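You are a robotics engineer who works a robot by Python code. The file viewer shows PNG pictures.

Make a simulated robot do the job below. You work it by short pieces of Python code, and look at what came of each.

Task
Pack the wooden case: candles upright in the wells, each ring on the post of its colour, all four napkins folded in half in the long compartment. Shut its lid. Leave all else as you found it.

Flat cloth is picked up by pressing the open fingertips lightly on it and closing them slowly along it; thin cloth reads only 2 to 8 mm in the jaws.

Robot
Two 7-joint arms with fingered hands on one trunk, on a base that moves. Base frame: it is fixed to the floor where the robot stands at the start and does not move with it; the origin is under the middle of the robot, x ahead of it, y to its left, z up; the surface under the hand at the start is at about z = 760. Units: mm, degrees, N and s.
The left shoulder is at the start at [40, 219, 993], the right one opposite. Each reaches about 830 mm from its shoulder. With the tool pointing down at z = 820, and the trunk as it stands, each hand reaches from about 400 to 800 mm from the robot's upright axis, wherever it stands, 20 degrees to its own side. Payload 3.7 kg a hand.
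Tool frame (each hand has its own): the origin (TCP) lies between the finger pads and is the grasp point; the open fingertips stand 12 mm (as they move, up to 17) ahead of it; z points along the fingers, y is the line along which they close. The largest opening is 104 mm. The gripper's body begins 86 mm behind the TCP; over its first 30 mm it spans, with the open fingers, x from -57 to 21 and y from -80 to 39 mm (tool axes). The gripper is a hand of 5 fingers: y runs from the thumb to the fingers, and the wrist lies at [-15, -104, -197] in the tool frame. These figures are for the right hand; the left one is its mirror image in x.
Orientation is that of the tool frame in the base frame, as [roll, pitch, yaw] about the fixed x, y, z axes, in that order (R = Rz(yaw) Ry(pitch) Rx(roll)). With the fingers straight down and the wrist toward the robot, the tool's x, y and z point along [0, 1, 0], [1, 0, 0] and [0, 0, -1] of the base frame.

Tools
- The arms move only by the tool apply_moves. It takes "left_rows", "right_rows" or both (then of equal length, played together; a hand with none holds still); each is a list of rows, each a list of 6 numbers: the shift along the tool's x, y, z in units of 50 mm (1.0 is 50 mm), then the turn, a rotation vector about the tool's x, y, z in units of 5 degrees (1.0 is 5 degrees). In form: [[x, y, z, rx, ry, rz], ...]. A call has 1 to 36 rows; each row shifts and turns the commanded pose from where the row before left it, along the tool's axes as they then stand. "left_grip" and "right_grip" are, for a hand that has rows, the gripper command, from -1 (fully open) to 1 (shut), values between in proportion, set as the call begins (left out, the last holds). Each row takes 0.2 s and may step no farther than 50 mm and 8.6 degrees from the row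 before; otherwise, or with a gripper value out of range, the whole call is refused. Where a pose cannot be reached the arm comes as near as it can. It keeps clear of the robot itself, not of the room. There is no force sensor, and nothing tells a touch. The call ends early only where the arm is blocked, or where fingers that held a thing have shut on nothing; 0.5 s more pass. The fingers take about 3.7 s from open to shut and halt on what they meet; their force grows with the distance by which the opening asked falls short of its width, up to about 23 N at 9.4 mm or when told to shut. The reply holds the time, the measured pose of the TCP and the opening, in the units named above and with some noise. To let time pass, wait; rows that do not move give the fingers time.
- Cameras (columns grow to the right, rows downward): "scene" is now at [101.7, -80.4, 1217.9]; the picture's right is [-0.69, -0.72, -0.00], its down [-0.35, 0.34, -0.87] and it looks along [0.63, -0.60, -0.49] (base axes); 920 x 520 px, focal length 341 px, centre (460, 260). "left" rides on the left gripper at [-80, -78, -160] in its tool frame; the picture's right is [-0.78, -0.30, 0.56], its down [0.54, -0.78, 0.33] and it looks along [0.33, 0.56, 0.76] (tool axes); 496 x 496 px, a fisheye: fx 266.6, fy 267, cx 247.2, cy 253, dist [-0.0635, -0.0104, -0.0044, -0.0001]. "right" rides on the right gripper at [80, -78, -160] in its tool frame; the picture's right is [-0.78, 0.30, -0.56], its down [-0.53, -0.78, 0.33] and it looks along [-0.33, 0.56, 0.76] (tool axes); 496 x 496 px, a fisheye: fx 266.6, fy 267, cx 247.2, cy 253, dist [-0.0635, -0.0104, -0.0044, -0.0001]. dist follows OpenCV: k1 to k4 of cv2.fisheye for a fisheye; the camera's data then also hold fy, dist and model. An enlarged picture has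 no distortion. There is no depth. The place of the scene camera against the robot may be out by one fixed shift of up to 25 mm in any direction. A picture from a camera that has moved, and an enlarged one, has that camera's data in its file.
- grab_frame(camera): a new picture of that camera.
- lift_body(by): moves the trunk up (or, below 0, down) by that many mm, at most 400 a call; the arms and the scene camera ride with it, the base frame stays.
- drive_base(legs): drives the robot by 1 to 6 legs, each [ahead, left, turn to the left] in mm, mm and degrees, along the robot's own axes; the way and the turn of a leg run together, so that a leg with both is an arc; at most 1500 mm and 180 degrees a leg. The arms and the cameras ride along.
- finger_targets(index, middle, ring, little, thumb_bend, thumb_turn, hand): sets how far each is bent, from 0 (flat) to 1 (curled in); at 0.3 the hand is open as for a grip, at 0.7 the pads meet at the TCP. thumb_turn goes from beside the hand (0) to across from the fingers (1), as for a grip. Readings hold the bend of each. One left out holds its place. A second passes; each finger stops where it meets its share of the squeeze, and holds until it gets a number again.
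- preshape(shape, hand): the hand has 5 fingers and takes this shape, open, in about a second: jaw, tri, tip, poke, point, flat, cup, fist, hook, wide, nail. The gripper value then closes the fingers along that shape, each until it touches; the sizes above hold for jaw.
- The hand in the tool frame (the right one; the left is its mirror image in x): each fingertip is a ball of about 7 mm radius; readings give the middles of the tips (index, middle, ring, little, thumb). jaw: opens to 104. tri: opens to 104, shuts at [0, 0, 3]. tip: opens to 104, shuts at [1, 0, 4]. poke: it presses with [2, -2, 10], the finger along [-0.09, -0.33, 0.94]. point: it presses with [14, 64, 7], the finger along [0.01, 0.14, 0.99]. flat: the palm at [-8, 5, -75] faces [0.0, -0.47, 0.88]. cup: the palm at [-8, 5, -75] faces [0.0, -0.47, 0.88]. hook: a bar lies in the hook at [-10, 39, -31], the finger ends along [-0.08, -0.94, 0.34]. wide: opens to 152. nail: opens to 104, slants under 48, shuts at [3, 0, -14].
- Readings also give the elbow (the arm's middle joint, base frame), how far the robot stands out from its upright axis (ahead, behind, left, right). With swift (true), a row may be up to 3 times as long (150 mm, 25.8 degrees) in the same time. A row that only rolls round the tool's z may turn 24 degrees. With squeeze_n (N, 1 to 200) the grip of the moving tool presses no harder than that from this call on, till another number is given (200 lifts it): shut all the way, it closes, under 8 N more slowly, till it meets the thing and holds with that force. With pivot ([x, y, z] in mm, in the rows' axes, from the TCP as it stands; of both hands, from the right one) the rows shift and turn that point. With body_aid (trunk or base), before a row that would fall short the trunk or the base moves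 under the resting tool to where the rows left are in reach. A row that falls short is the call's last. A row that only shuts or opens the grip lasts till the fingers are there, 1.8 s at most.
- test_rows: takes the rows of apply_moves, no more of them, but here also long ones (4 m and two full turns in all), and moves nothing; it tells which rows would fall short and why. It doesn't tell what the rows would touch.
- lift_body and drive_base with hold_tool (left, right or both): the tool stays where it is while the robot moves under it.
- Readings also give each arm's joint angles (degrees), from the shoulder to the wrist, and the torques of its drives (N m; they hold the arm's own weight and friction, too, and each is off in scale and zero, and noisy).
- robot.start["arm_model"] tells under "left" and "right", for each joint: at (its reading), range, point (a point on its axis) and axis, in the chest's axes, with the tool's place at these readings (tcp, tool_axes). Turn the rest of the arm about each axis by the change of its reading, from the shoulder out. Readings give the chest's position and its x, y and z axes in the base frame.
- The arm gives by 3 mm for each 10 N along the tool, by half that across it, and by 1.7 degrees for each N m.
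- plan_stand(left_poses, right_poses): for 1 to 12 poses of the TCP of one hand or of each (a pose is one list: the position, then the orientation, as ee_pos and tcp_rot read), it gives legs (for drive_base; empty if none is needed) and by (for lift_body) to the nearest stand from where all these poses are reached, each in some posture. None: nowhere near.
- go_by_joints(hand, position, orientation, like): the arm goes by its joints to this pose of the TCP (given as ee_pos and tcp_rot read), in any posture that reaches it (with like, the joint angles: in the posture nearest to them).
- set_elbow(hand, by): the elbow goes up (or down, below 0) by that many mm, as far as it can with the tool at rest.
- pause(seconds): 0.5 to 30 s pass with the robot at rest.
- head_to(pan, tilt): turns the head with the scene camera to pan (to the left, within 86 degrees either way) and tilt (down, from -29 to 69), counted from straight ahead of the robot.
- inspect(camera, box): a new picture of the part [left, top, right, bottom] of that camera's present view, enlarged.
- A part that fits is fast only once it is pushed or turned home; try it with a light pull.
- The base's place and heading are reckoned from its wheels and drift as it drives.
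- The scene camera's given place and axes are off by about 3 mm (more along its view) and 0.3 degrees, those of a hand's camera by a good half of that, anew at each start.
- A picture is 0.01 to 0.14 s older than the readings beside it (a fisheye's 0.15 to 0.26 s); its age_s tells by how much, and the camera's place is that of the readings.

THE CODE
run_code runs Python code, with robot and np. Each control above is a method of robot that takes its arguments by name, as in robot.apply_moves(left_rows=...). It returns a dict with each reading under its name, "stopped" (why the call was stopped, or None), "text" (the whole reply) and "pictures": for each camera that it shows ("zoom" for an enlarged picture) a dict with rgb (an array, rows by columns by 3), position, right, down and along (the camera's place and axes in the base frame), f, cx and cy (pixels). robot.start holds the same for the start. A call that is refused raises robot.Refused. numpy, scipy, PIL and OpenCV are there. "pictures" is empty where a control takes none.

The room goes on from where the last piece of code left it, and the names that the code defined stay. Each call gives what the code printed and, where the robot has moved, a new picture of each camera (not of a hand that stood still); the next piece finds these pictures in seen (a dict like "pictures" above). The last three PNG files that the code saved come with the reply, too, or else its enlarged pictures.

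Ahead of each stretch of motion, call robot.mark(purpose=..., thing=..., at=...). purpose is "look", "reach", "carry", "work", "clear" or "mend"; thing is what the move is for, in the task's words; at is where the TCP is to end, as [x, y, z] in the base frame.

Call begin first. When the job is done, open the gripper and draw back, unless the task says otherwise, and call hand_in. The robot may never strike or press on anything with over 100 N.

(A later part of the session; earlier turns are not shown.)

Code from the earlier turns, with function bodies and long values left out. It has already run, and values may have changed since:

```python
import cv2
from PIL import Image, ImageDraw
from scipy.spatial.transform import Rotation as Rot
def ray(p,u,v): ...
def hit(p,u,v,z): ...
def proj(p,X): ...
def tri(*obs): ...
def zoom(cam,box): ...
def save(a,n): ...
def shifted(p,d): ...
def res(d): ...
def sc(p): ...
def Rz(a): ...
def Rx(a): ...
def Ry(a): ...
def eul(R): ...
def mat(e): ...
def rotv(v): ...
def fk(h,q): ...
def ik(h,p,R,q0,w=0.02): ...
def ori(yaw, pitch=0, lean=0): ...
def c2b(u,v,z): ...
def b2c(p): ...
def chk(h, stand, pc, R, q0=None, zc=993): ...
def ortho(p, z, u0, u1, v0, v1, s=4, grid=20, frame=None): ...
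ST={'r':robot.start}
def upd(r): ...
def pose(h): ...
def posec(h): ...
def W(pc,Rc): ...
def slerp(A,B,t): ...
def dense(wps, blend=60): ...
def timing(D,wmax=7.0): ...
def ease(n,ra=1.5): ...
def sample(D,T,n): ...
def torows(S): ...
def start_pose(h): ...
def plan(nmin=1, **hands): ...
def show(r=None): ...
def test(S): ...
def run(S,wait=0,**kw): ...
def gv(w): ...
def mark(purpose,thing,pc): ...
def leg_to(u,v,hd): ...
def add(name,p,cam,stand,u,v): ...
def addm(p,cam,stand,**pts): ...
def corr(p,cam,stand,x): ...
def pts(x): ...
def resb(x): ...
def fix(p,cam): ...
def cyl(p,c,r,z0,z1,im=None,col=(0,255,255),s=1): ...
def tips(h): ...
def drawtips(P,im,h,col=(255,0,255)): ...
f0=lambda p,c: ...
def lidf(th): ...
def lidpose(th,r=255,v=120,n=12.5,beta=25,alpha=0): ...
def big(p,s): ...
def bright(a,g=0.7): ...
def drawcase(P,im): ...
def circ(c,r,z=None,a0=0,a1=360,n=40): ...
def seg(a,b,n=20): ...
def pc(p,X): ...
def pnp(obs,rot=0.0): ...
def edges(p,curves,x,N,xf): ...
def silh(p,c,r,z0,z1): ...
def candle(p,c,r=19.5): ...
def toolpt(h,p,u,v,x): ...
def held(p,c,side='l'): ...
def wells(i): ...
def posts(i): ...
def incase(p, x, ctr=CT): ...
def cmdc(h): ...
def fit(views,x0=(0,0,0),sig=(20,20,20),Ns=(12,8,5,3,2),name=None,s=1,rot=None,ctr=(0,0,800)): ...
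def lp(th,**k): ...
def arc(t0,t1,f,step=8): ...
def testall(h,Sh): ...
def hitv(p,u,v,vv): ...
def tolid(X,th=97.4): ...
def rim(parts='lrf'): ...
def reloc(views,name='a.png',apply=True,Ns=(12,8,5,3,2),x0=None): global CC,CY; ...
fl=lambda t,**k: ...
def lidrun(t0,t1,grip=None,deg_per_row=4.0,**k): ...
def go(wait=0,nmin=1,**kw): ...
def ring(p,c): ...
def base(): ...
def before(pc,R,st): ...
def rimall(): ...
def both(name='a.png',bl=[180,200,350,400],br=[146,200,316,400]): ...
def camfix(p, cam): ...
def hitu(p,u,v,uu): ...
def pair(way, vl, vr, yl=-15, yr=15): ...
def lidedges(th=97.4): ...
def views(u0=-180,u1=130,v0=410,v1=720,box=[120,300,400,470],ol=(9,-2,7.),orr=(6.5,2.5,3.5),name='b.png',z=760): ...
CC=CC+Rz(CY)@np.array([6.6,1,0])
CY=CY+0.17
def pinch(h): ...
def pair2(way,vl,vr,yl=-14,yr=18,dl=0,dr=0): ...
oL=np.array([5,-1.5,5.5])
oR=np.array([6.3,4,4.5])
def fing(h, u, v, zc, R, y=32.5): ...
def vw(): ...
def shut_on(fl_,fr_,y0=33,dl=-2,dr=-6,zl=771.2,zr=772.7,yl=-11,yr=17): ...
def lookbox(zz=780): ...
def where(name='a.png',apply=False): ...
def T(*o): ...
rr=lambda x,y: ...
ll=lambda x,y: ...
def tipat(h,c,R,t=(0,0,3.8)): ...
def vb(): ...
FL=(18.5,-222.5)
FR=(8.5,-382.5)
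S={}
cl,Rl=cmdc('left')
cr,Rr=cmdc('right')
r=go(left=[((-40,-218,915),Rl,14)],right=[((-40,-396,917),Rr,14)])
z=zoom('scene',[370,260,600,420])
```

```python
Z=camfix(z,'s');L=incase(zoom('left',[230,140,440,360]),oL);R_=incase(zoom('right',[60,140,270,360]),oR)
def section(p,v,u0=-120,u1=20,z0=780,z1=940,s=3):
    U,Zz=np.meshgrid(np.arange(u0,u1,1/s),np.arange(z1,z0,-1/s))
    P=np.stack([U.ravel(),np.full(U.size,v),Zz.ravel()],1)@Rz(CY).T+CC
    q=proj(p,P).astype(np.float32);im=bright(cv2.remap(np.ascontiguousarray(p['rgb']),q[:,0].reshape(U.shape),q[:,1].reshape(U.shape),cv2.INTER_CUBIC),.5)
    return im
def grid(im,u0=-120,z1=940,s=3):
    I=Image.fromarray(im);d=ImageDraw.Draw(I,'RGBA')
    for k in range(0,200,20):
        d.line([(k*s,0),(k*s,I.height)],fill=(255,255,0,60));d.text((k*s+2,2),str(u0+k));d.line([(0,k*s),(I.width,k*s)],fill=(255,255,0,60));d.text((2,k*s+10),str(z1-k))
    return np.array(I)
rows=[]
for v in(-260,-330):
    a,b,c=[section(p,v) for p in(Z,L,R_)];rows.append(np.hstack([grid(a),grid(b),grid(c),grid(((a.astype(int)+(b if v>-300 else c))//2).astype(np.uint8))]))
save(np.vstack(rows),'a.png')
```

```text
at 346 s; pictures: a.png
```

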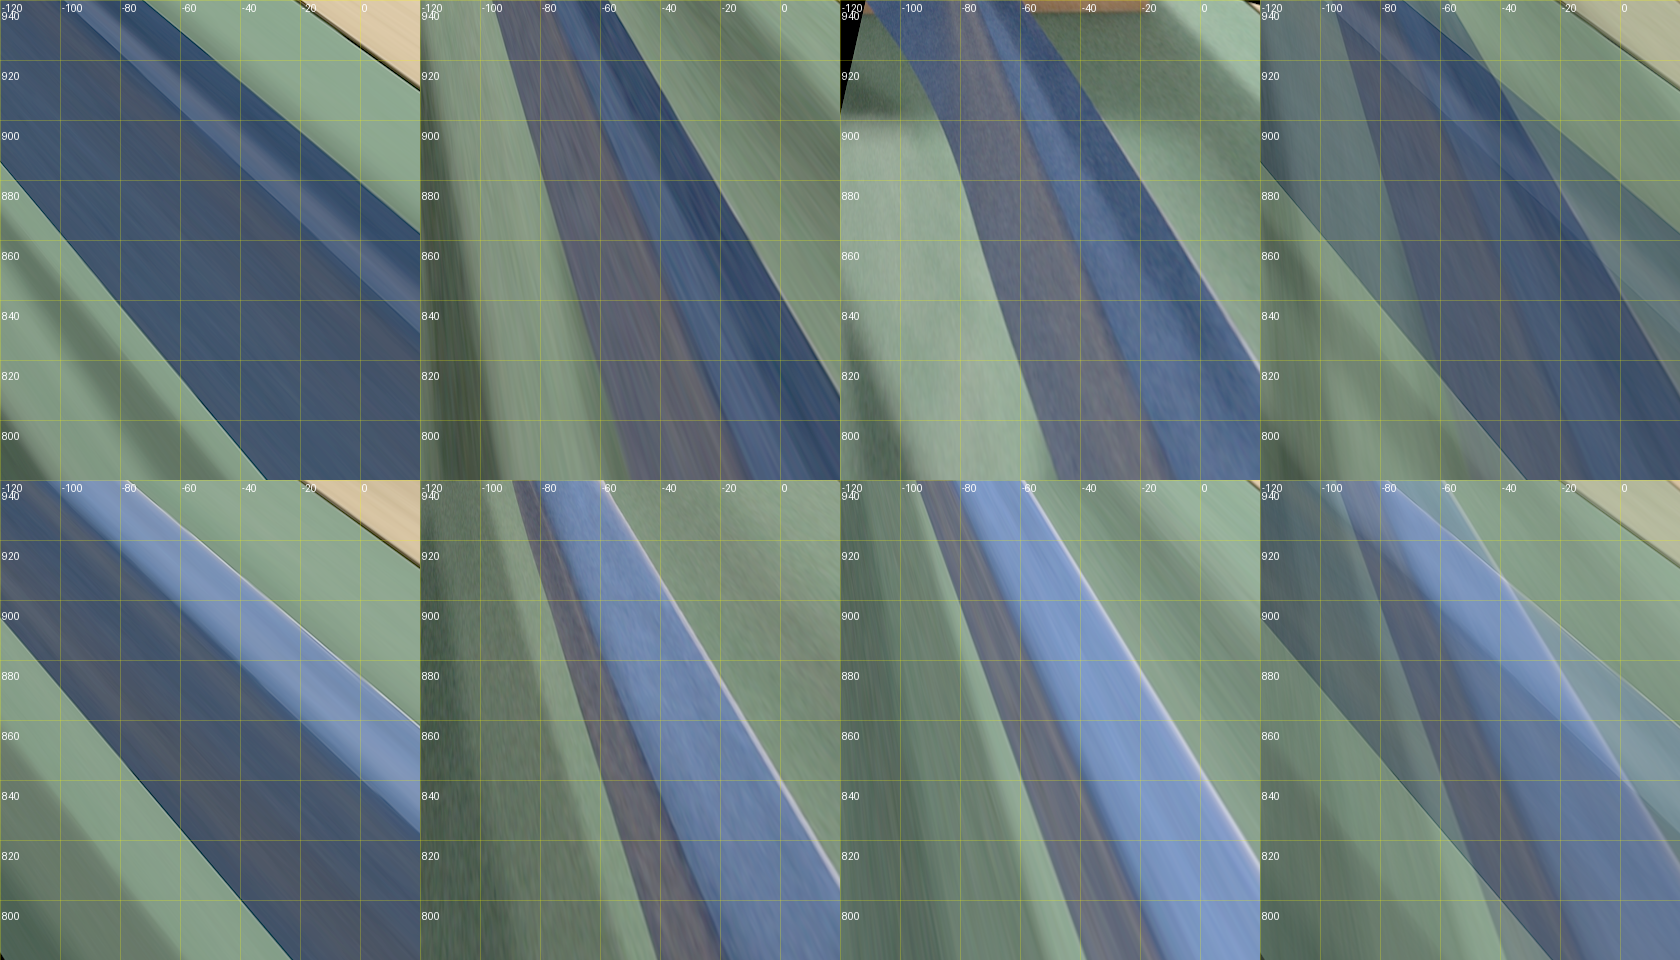

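```python
zE=zoom('scene',[330,440,680,520]);save(bright(zE['rgb']),'a.png')
Z=camfix(zE,'s');L=incase(robot.grab_frame(camera='left')['pictures']['left'],oL);R_=incase(robot.grab_frame(camera='right')['pictures']['right'],oR)
save(np.vstack([bright(ortho(p,759,-230,-150,-480,-140,3,grid=10)) for p in(Z,L,R_)]),'b.png')
qL=ST['r']['left_joint angles'];qR=ST['r']['right_joint angles'];b=base();print(b)
for du in(0,-80,-140,-200):
    st=(b[0]+du,b[1]-20,b[2]);print(st)
    for p in(45,60,75):
        a=chk('left',st,(-198,-225,756),ori(-11,p),q0=qL);c=chk('right',st,(-198,-410,756),ori(15,p),q0=qR)
        print(' ',p,np.round(a[0]),a[1],np.round(a[2]),np.round(c[0]),c[1],np.round(c[2]))
```

```text
[-522.9 -294.1    3.4]
(np.float64(-522.9135960727109), np.float64(-314.0844528170488), np.float64(3.3803069220659934))
  45 [ 111.  -20. -144.  141. -147.  112.  -12.] 59.7 [-210. -193. 1085.] [  62.   38. -138.  141.  -61. -112.  106.] 37.1 [-239. -699.  859.]
  60 [ 114.  -20. -144.  141. -148.  112.  -11.] 92.3 [-215. -194. 1100.] [  60.   40. -139.  141.  -73. -112.  103.] 0.1 [-251. -712.  855.]
  75 [ 117.  -20. -144.  141. -149.  112.  -11.] 133.2 [-221. -194. 1115.] [  52.   40. -135.  129.  -89. -112.  105.] 0.0 [-271. -712.  828.]
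(np.float64(-602.9135960727109), np.float64(-314.0844528170488), np.float64(3.3803069220659934))
  45 [ 110.   -5. -144.  138. -161.  109.  -26.] 43.9 [-273. -110. 1085.] [  80.   45. -133.  141.  -38.  -94.  113.] 7.4 [-310. -729.  939.]
  60 [ 110.   -7. -144.  136. -161.  112.  -25.] 74.2 [-274. -122. 1085.] [  76.   39. -141.  135.  -55. -106.  118.] 0.0 [-297. -704.  919.]
  75 [ -15.   27.  -20.  120. -161.  -14. -169.] 82.6 [-642.   41.  711.] [  68.   37. -139.  123.  -72. -112.  118.] 0.0 [-304. -694.  881.]
(np.float64(-662.9135960727109), np.float64(-314.0844528170488), np.float64(3.3803069220659934))
  45 [   3.   21.  -18.  128. -161.   42. -169.] 54.8 [-609.   16.  695.] [  80.   49. -123.  134.  -31.  -80.  112.] 0.0 [-383. -745.  946.]
  60 [  -3.   24.  -19.  122. -161.   15. -169.] 65.2 [-640.   29.  699.] [  81.   41. -137.  127.  -49.  -95.  124.] 0.0 [-357. -712.  939.]
  75 [  -4.   24.  -22.  111. -161.  -13. -169.] 74.9 [-646.   29.  699.] [  78.   32. -144.  116.  -59. -111.  130.] 0.0 [-336. -671.  919.]
(np.float64(-722.9135960727109), np.float64(-314.0844528170488), np.float64(3.3803069220659934))
  45 [  13.   19.  -21.  116. -161.   40. -169.] 49.2 [-617.    8.  702.] [  80.   49. -117.  124.  -26.  -69.  113.] 0.0 [-439. -741.  949.]
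  60 [   8.   21.  -23.  111. -161.   14. -169.] 59.0 [-645.   19.  699.] [  83.   41. -133.  118.  -45.  -85.  129.] 0.0 [-413. -709.  950.]
  75 [   6.   21.  -25.  100. -161.  -14. -169.] 67.6 [-651.   17.  697.] [  82.   30. -144.  107.  -52. -104.  139.] 0.0 [-386. -659.  939.]
at 346 s; pictures: a.png, b.png
```

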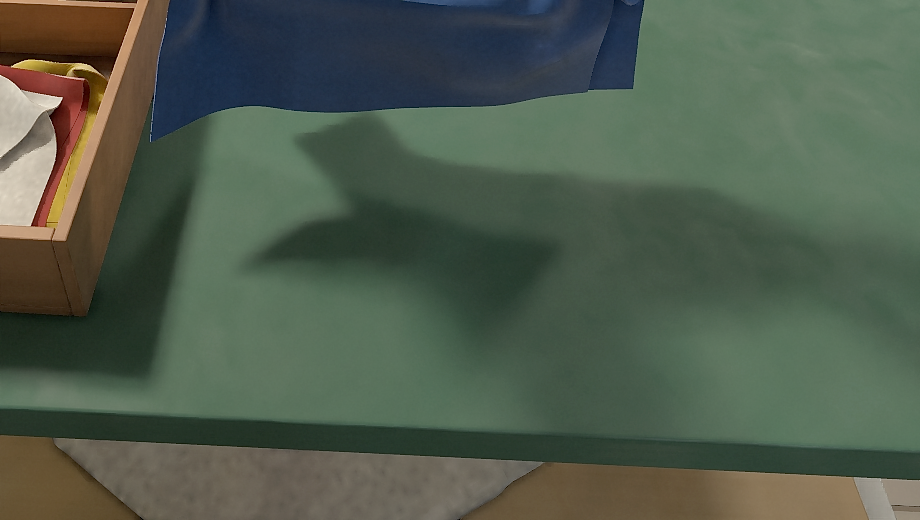

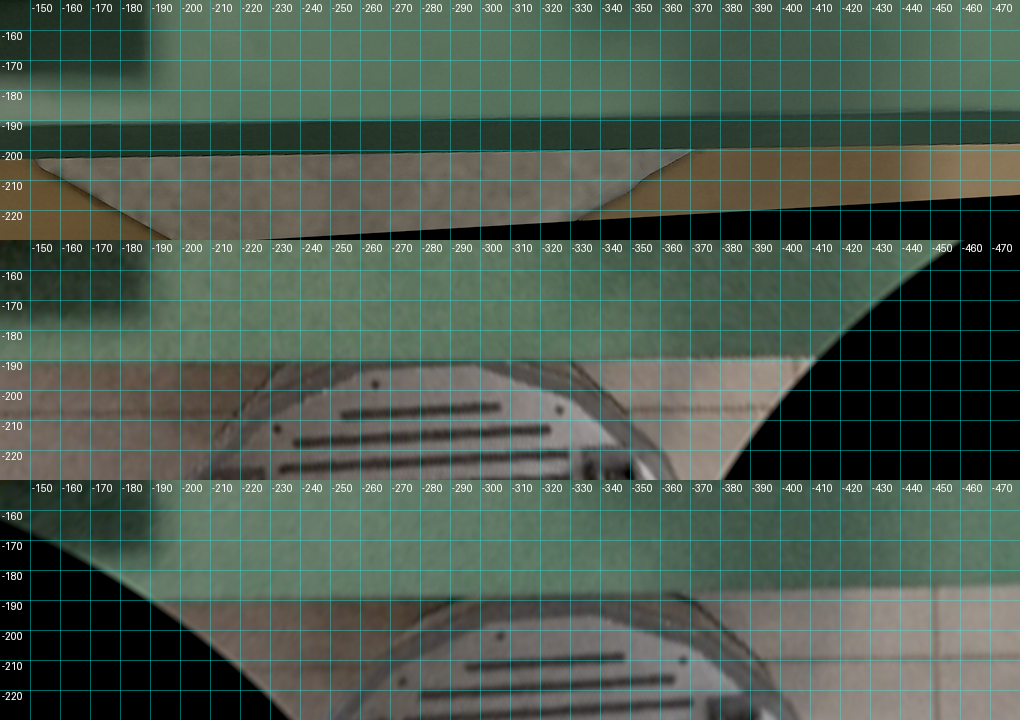

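```python
def track(h,st,poses,q0,zc=993,n=6):
    q=np.array(q0,float);worst=0
    for (p0,R0_),(p1,R1_) in zip(poses[:-1],poses[1:]):
        for t in np.linspace(0,1,n+1)[1:]:
            R=R0_@rotv(t*Rot.from_matrix(R0_.T@R1_).as_rotvec());q,e,el,wr=chk(h,st,np.array(p0)+t*(np.array(p1)-p0),R,q0=q,zc=zc);worst=max(worst,e)
    return q,worst,el
for du in(-100,-180,-260):
  for zc in(993,900):
    st=(b[0]+du,-315,1)
    for yw,p in((-12,45),(-30,45),(-30,60),(-45,50)):
        q,w,el=track('left',st,[((-120,-225,800),ori(-11,0)),((-198,-225,756),ori(yw,p))],qL,zc)
        print(du,zc,yw,p,np.round(q).tolist(),w,np.round(el).tolist())
```

```text
-100 993 -12 45 [111.0, -1.0, -144.0, 137.0, -161.0, 106.0, -29.0] 49.9 [-284.0, -102.0, 1090.0]
-100 993 -30 45 [-4.0, 31.0, -20.0, 134.0, -161.0, 34.0, -169.0] 7.5 [-591.0, 63.0, 716.0]
-100 993 -30 60 [-9.0, 34.0, -21.0, 127.0, -161.0, 6.0, -169.0] 18.6 [-615.0, 76.0, 726.0]
-100 993 -45 50 [8.0, 52.0, -37.0, 126.0, -161.0, 8.0, -153.0] 0.1 [-546.0, 151.0, 794.0]
-100 900 -12 45 [128.0, 3.0, -144.0, 141.0, -161.0, 95.0, -28.0] 36.9 [-326.0, -83.0, 1081.0]
-100 900 -30 45 [14.0, 39.0, -25.0, 141.0, -161.0, 48.0, -152.0] 14.0 [-510.0, 99.0, 659.0]
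-100 900 -30 60 [-3.0, 28.0, -16.0, 140.0, -161.0, 28.0, -169.0] 7.5 [-587.0, 51.0, 617.0]
-100 900 -45 50 [25.0, 60.0, -40.0, 136.0, -161.0, 20.0, -137.0] 0 [-507.0, 177.0, 753.0]
-180 993 -12 45 [114.0, 5.0, -144.0, 123.0, -161.0, 88.0, -36.0] 57.8 [-371.0, -73.0, 1106.0]
-180 993 -30 45 [11.0, 29.0, -26.0, 120.0, -161.0, 32.0, -166.0] 0.3 [-599.0, 56.0, 721.0]
-180 993 -30 60 [5.0, 29.0, -25.0, 114.0, -161.0, 7.0, -169.0] 7.0 [-627.0, 55.0, 715.0]
-180 993 -45 50 [30.0, 51.0, -52.0, 111.0, -161.0, 4.0, -145.0] 0 [-553.0, 144.0, 814.0]
-180 900 -12 45 [130.0, 11.0, -144.0, 131.0, -161.0, 78.0, -37.0] 36.9 [-417.0, -42.0, 1090.0]
-180 900 -30 45 [29.0, 39.0, -34.0, 128.0, -161.0, 45.0, -147.0] 0.1 [-534.0, 101.0, 686.0]
-180 900 -30 60 [11.0, 27.0, -21.0, 126.0, -161.0, 26.0, -167.0] 0.2 [-596.0, 44.0, 622.0]
-180 900 -45 50 [48.0, 57.0, -59.0, 120.0, -161.0, 13.0, -131.0] 0 [-527.0, 167.0, 784.0]
-260 993 -12 45 [20.0, 18.0, -22.0, 106.0, -161.0, 36.0, -169.0] 40.7 [-627.0, -0.0, 714.0]
-260 993 -30 45 [29.0, 33.0, -39.0, 103.0, -161.0, 25.0, -156.0] 0.1 [-603.0, 70.0, 761.0]
-260 993 -30 60 [19.0, 26.0, -31.0, 98.0, -161.0, 4.0, -167.0] 0.1 [-639.0, 40.0, 726.0]
-260 993 -45 50 [49.0, 45.0, -66.0, 93.0, -161.0, -4.0, -138.0] 0 [-568.0, 122.0, 843.0]
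-260 900 -12 45 [52.0, 36.0, -49.0, 113.0, -161.0, 57.0, -134.0] 41.0 [-535.0, 87.0, 747.0]
-260 900 -30 45 [49.0, 42.0, -52.0, 111.0, -161.0, 34.0, -137.0] 0 [-558.0, 112.0, 747.0]
-260 900 -30 60 [26.0, 29.0, -29.0, 109.0, -161.0, 19.0, -160.0] 0 [-609.0, 53.0, 654.0]
-260 900 -45 50 [63.0, 50.0, -72.0, 101.0, -144.0, 4.0, -143.0] 0 [-554.0, 142.0, 808.0]
at 346 s; pictures: none, as the robot has not moved
```

```python
Z=camfix(z,'s');R2=incase(robot.grab_frame(camera='right')['pictures']['right'],oR)
X,e=tri((Z,141,376),(R2,43,184));print('near left corner',b2c(X),e)
for nm,q,u in [('tl',(176,155),-40),('tr',(757,175),-35),('br far',(739,311),-38),('br near',(683,314),-48)]: print(nm,hitu(Z,*q,u))
zz=zoom('right',[20,100,150,230]);z2=zoom('left',[360,100,470,210]);save(np.hstack([bright(zz['rgb'],.5),bright(z2['rgb'],.5)]),'a.png')
z3=zoom('scene',[380,285,450,380]);z4=zoom('scene',[520,290,590,365]);save(np.vstack([bright(z3['rgb'],.5),bright(z4['rgb'],.5)]),'b.png')
```

```text
near left corner [ -86.4 -175.2  815.8] [1.6, 1.6]
tl [ -40.  -187.4  900.4]
tr [ -35.  -427.4  898.1]
br far [ -38.  -433.2  820.6]
br near [ -48.  -405.7  828.1]
at 346 s; pictures: a.png, b.png
```

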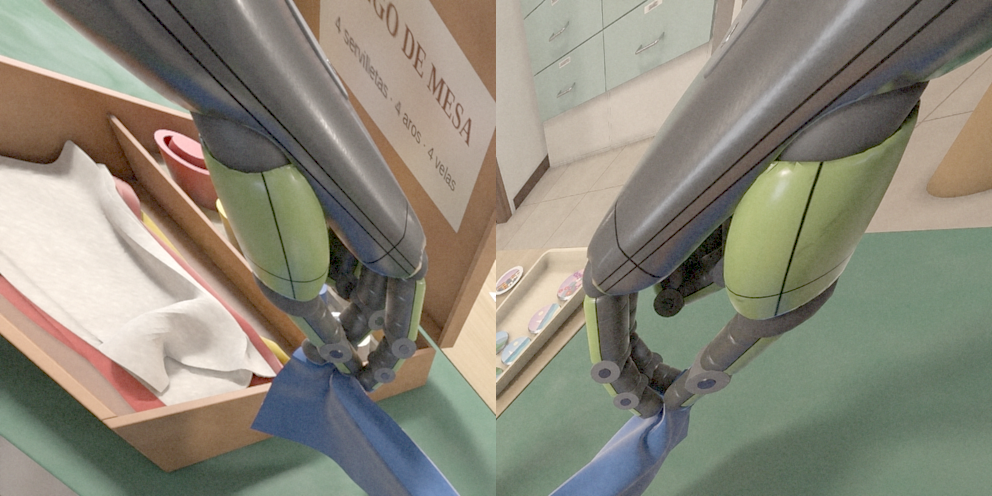

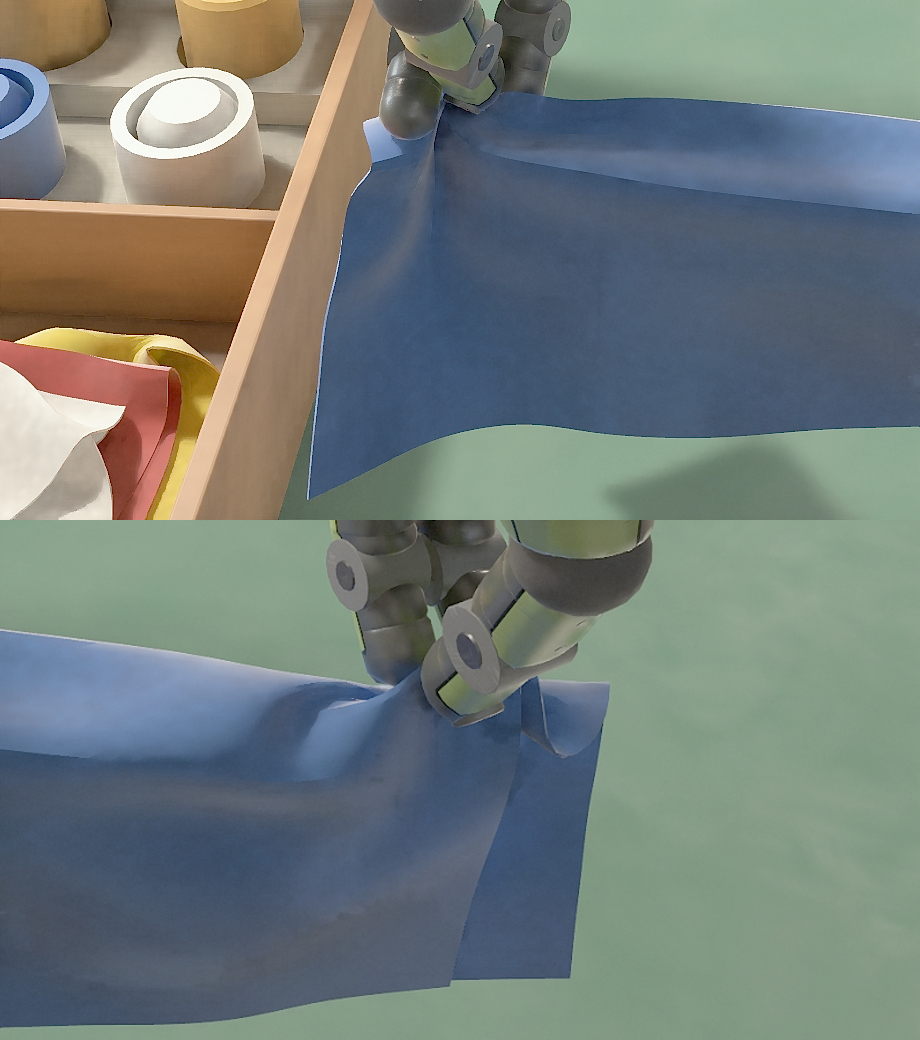

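```python
VL,VR=91,-97
kw=dict(yl=-11.5,yr=17,dl=-10.3,dr=-3.8)
mark('mend','blue napkin',(5,-245,786))
r=go(**pair2([(-85,-335,872,0,14,20),(-45,-335,820,-4,12,20),(8,-335,780,-8,10)],VL,VR,**kw))
show();both()
def vb(): views(-170,110,-490,-180,[370,280,640,470],ol=oL,orr=oR)
vb()
```

```text
left err [0.3 4.2 0.9] ang 0.3
right err [ 0.1  0.7 -0.7] ang 0.2
left [   3.  -241.3  786.4] z [-0.14, 0.02, -0.99] w 0.0 q [91.0, 24.0, -91.0, 94.0, -114.0, 73.0, -120.0] el [-203.   51. 1002.]
right [  10.6 -427.3  783.8] z [-0.13, -0.04, -0.99] w 8.1 q [108.0, 43.0, -115.0, 103.0, 76.0, -56.0, 53.0] el [-220. -700. 1065.]
t 349.8 base [-522.9 -294.1] 3.4 chest z 996.0
at 350 s; pictures: scene, right, left, a.png, b.png
```

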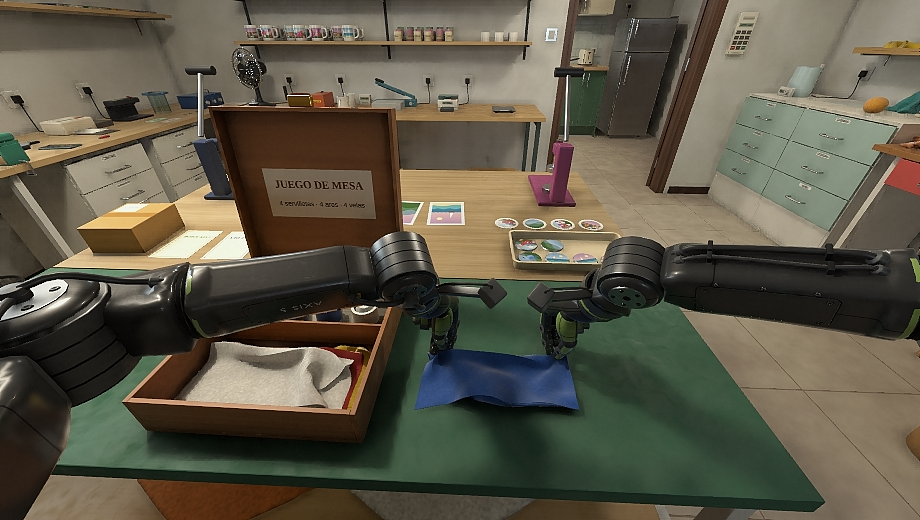

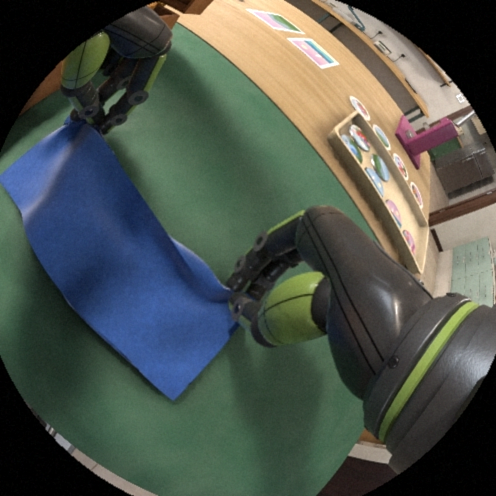

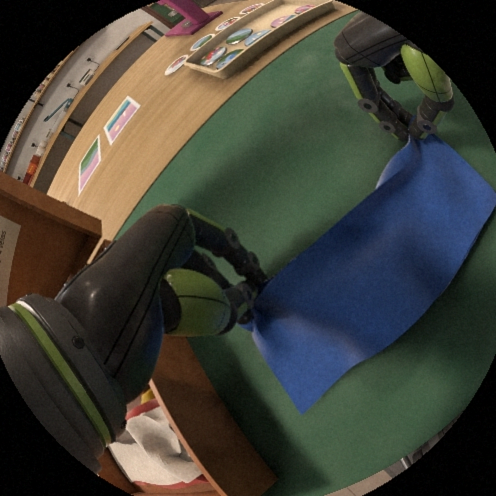

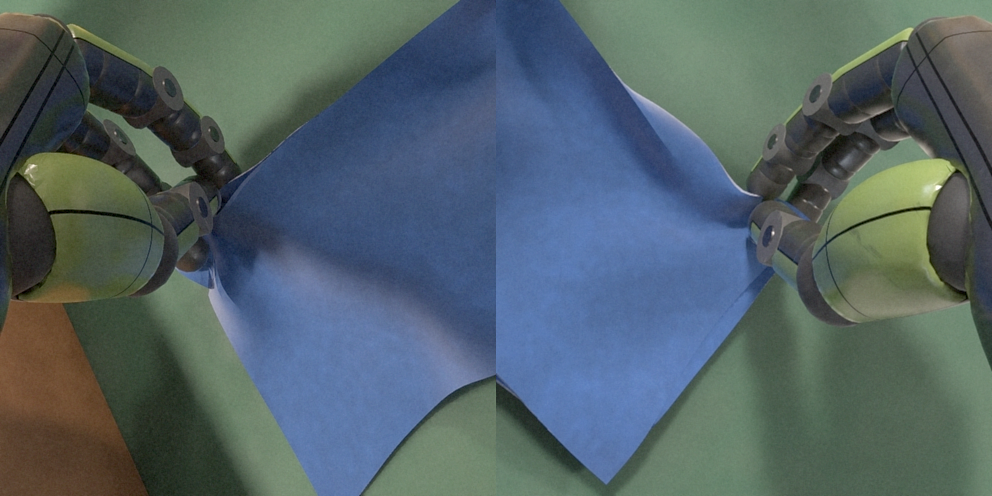

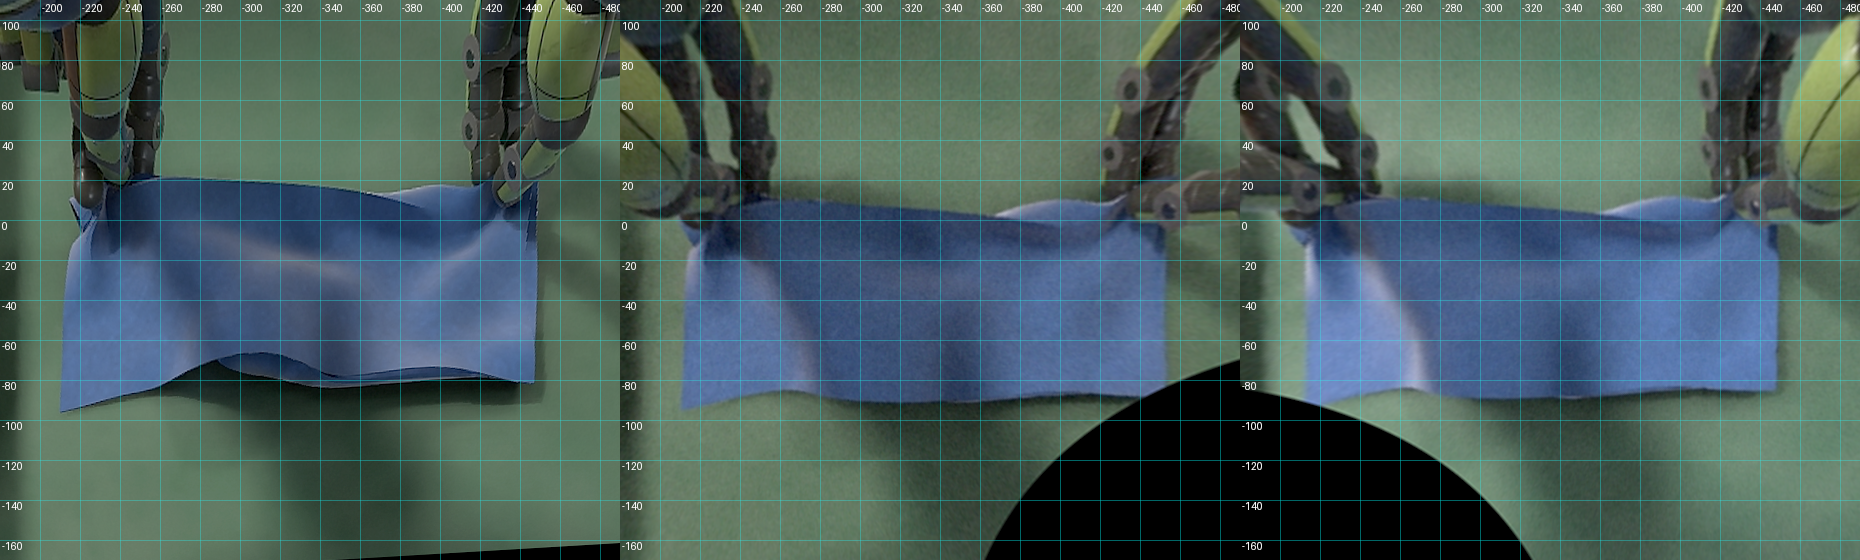

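```python
z=zoom('scene',[405,335,595,425]);save(bright(z['rgb'],.5),'a.png')
Z=camfix(z,'s');L=incase(robot.grab_frame(camera='left')['pictures']['left'],oL);R_=incase(robot.grab_frame(camera='right')['pictures']['right'],oR)
def sec(p,v,u0=-120,u1=30,z0=750,z1=810,s=4): return section(p,v,u0,u1,z0,z1,s)
rows=[]
for v in(-240,-295,-340,-400):
    a,b_=sec(Z,v),sec(L if v>-320 else R_,v);rows.append(np.hstack([grid(x,-120,810,4) for x in(a,b_,((a.astype(int)+b_)//2).astype(np.uint8))]))
save(np.vstack(rows),'b.png')
```

```text
at 350 s; pictures: a.png, b.png
```

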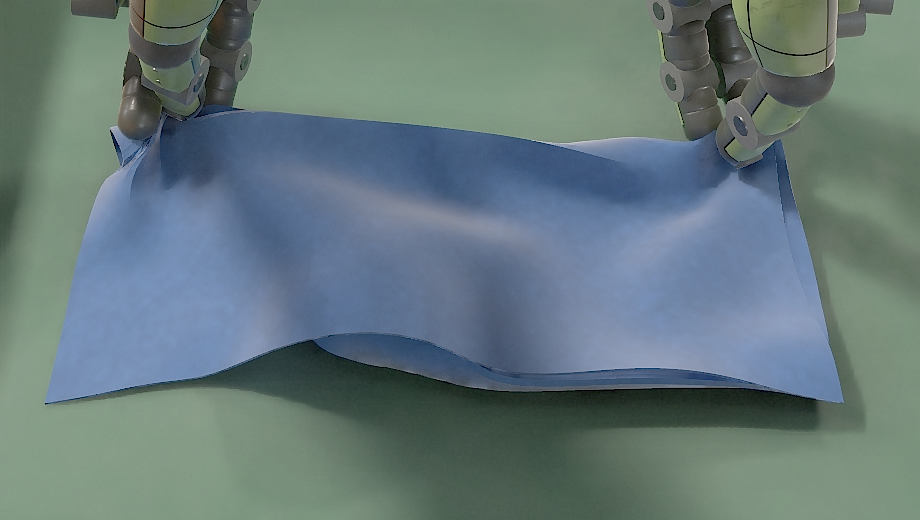

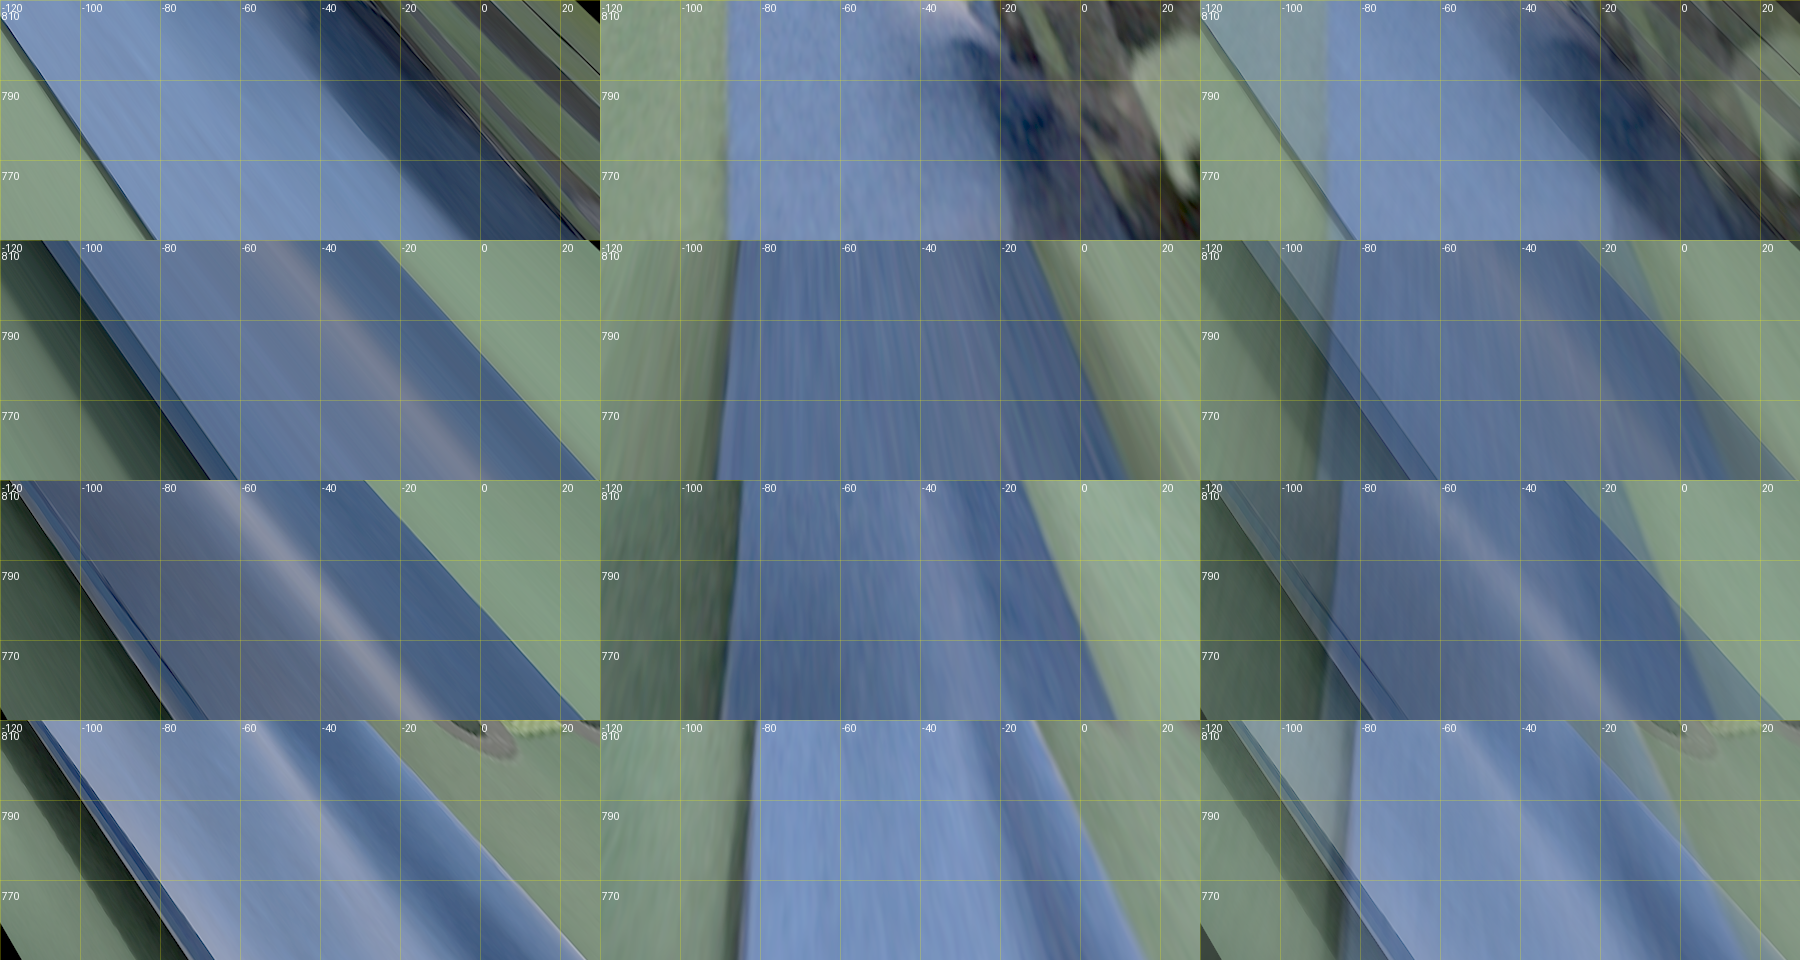

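```python
mark('mend','blue napkin',(58,-245,785))
r=go(**pair2([(63,-335,781,-8,9)],VL,VR,**kw))
show()
def vb(): views(-130,150,-490,-180,[370,270,640,460],ol=oL,orr=oR)
vb();z=zoom('scene',[405,310,595,410]);save(bright(z['rgb'],.5),'a.png')
```

```text
left err [0.  3.9 0.5] ang 0.3
right err [ 0.4  1.2 -1.2] ang 0.2
left [  57.7 -241.6  787. ] z [-0.13, 0.02, -0.99] w 0.0 q [91.0, 18.0, -91.0, 79.0, -111.0, 70.0, -130.0] el [-192.   25.  999.]
right [  65.9 -426.8  784.3] z [-0.13, -0.04, -0.99] w 8.1 q [106.0, 37.0, -114.0, 89.0, 83.0, -53.0, 42.0] el [-201. -673. 1060.]
t 352.1 base [-522.9 -294.1] 3.4 chest z 995.5
at 352 s; pictures: scene, right, left, b.png, a.png
```

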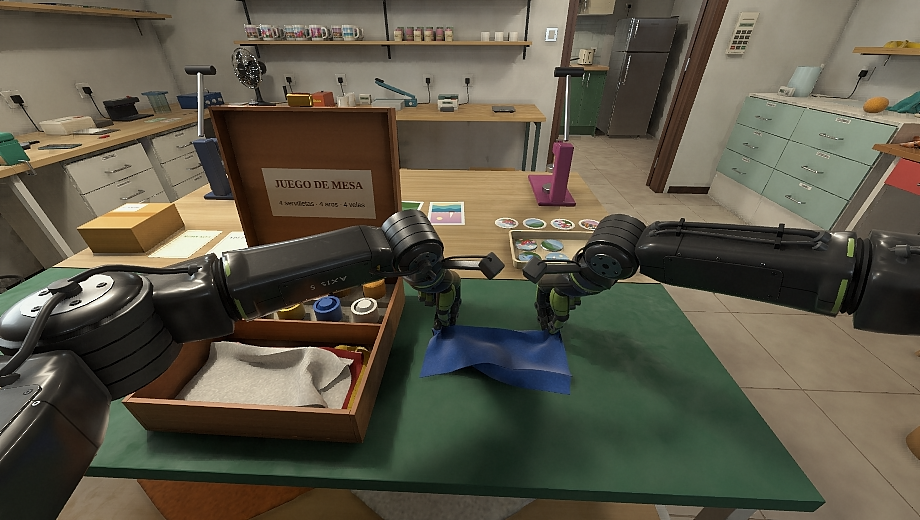

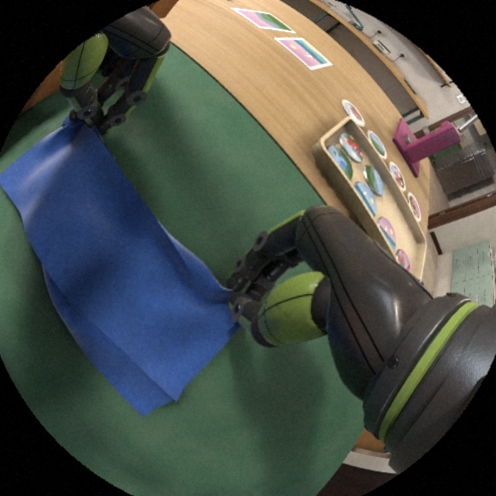

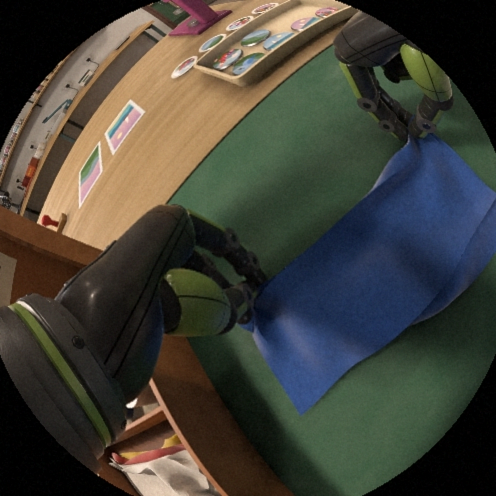

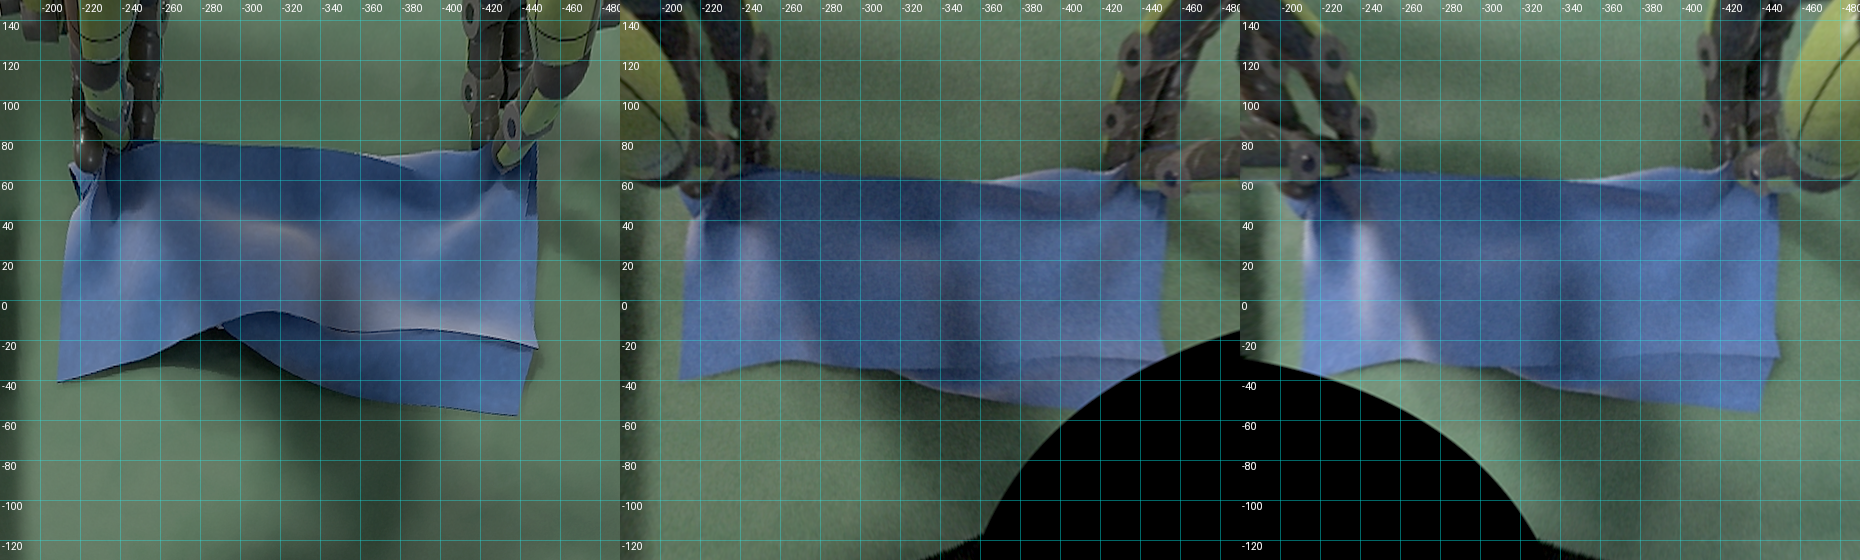

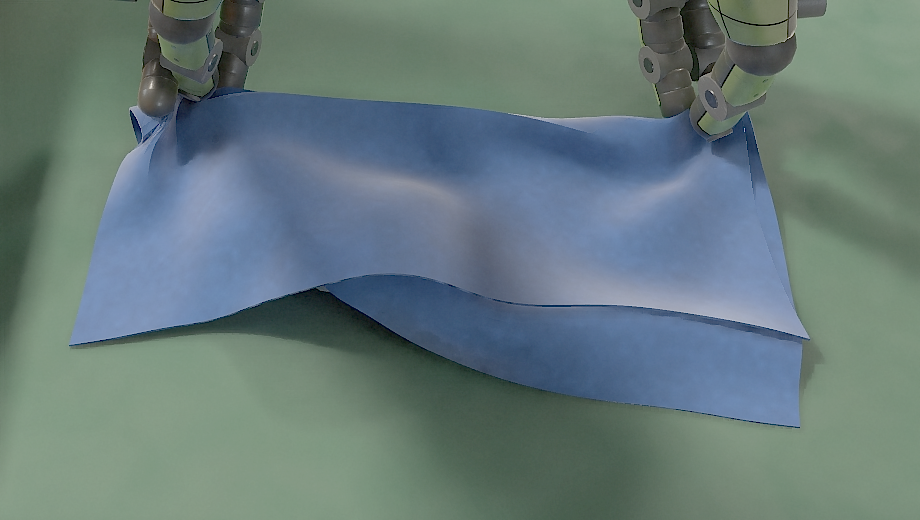

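```python
import inspect as _i
for h in('left','right'):
    p,R=posec(h);print(h,p.round(1),cmdc(h)[0].round(1))
print(ST['r']['text'][:1800])
vb()
```

```text
left [  57.7 -241.6  787. ] [  57.7 -245.5  786.5]
right [  65.9 -426.8  784.3] [  65.5 -428.   785.5]
t: 352.1
left_ee_pos: [579.5, -704.9, 787.0]
left_tcp_rot: [-172.2, 0.2, 69.2]
left_width: 0.0
left_shape: tri
left_bend: [0.64, 0.74, 1.0, 1.0, 0.71, 1.0]
left_fingertips: [[-9.1, 13.7, 4.1], [10.5, -6.1, -1.1], [25.1, -4.1, -66.1], [37.0, -6.3, -70.9], [-0.2, 9.2, -2.2]]
left_joint angles: [90.6, 18.3, -90.6, 78.9, -111.1, 69.5, -130.5]
left_joint torques: [18.52, 0.09, 6.57, -0.18, -0.56, -0.38, 0.0]
left_elbow: [375.2, -401.9, 999.1]
right_ee_pos: [558.0, -889.1, 784.3]
right_tcp_rot: [-172.2, -0.1, 97.9]
right_width: 8.1
right_shape: tri
right_bend: [0.68, 0.7, 1.0, 1.0, 0.68, 1.0]
right_fingertips: [[7.6, 11.4, 3.2], [-9.4, 8.0, 3.5], [-24.5, -4.1, -65.9], [-36.0, -6.5, -70.1], [2.3, -2.1, 0.3]]
right_joint angles: [105.6, 37.0, -113.7, 88.6, 83.2, -53.1, 42.5]
right_joint torques: [15.05, -1.24, 8.68, -1.32, -0.25, 0.46, 0.04]
right_elbow: [255.0, -1089.1, 1060.1]
left joints allow a turn about the tool's z of: [20.0, -90.0]
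right joints allow a turn about the tool's z of: [120.0, -90.0]
trunk travel left (down, up): [-233.0, 238.0]
robot x, y, heading: [-2.1, -664.1, -5.8]
stands out: [640.0, 420.0, 360.0, 470.0]
chest position: [1.6, -667.1, 995.5]
chest axes: [[0.995, -0.0994, -0.0025], [0.0994, 0.995, 0.0006], [0.0024, -0.0008, 1.0]]
head pan, tilt: [-0.1, 32.9]
at 352 s; pictures: b.png
```

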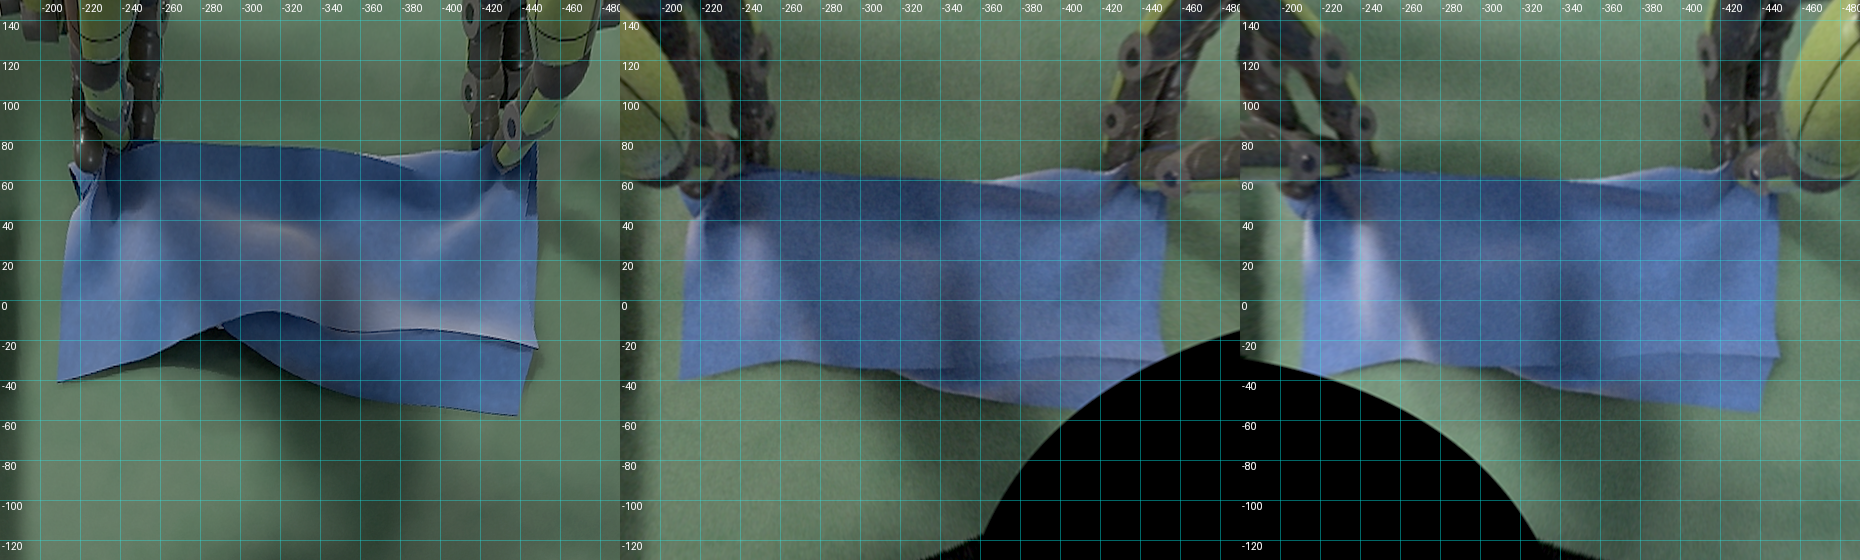

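```python
way=[(50,-335,840,-5,12,20),(10,-325,925,0,18,30),(-50,-270,960,0,24,40),(-150,-90,960,0,28,40),(-165,-6,956,0,22)]
S=plan(**pair2(way,VL,VR,**kw))
t=robot.test_rows(**{h+'_rows':torows(s) for h,s in S.items()})['text'];print(len(S['left']),t[:1500])
```

```text
28 every row is in reach
left fingertips at the last pose, as now bent (base frame): [[417.0, -357.0, 958.0], [405.0, -331.0, 963.0], [412.0, -319.0, 1028.0], [415.0, -307.0, 1033.0], [416.0, -347.0, 964.0]]
right fingertips at the last pose, as now bent (base frame): [[395.0, -518.0, 956.0], [395.0, -535.0, 956.0], [385.0, -552.0, 1025.0], [384.0, -564.0, 1029.0], [383.0, -525.0, 959.0]]
at 352 s; pictures: scene
```

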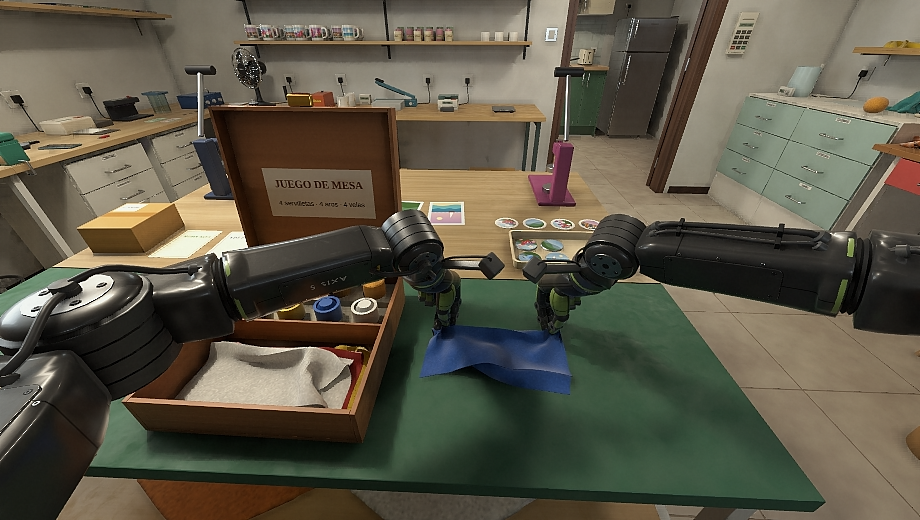

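```python
mark('carry','blue napkin',(-165,-6,956))
r=run(S,wait=2)
print(r['left_width'],r['right_width'],r['left_joint angles'],r['right_joint angles'])
z=zoom('scene',[40,200,440,470]);save(bright(z['rgb']),'a.png')
```

```text
left err [0.3 3.9 0.6] ang 0.1
right err [ 0.1  2.2 -1.5] ang 0.3
0.0 8.1 [105.0, 88.7, -69.8, 120.1, -83.2, 84.7, -161.1] [128.6, -7.9, -93.5, 91.7, 91.0, -78.2, 88.9]
at 359 s; pictures: scene, right, left, a.png
```

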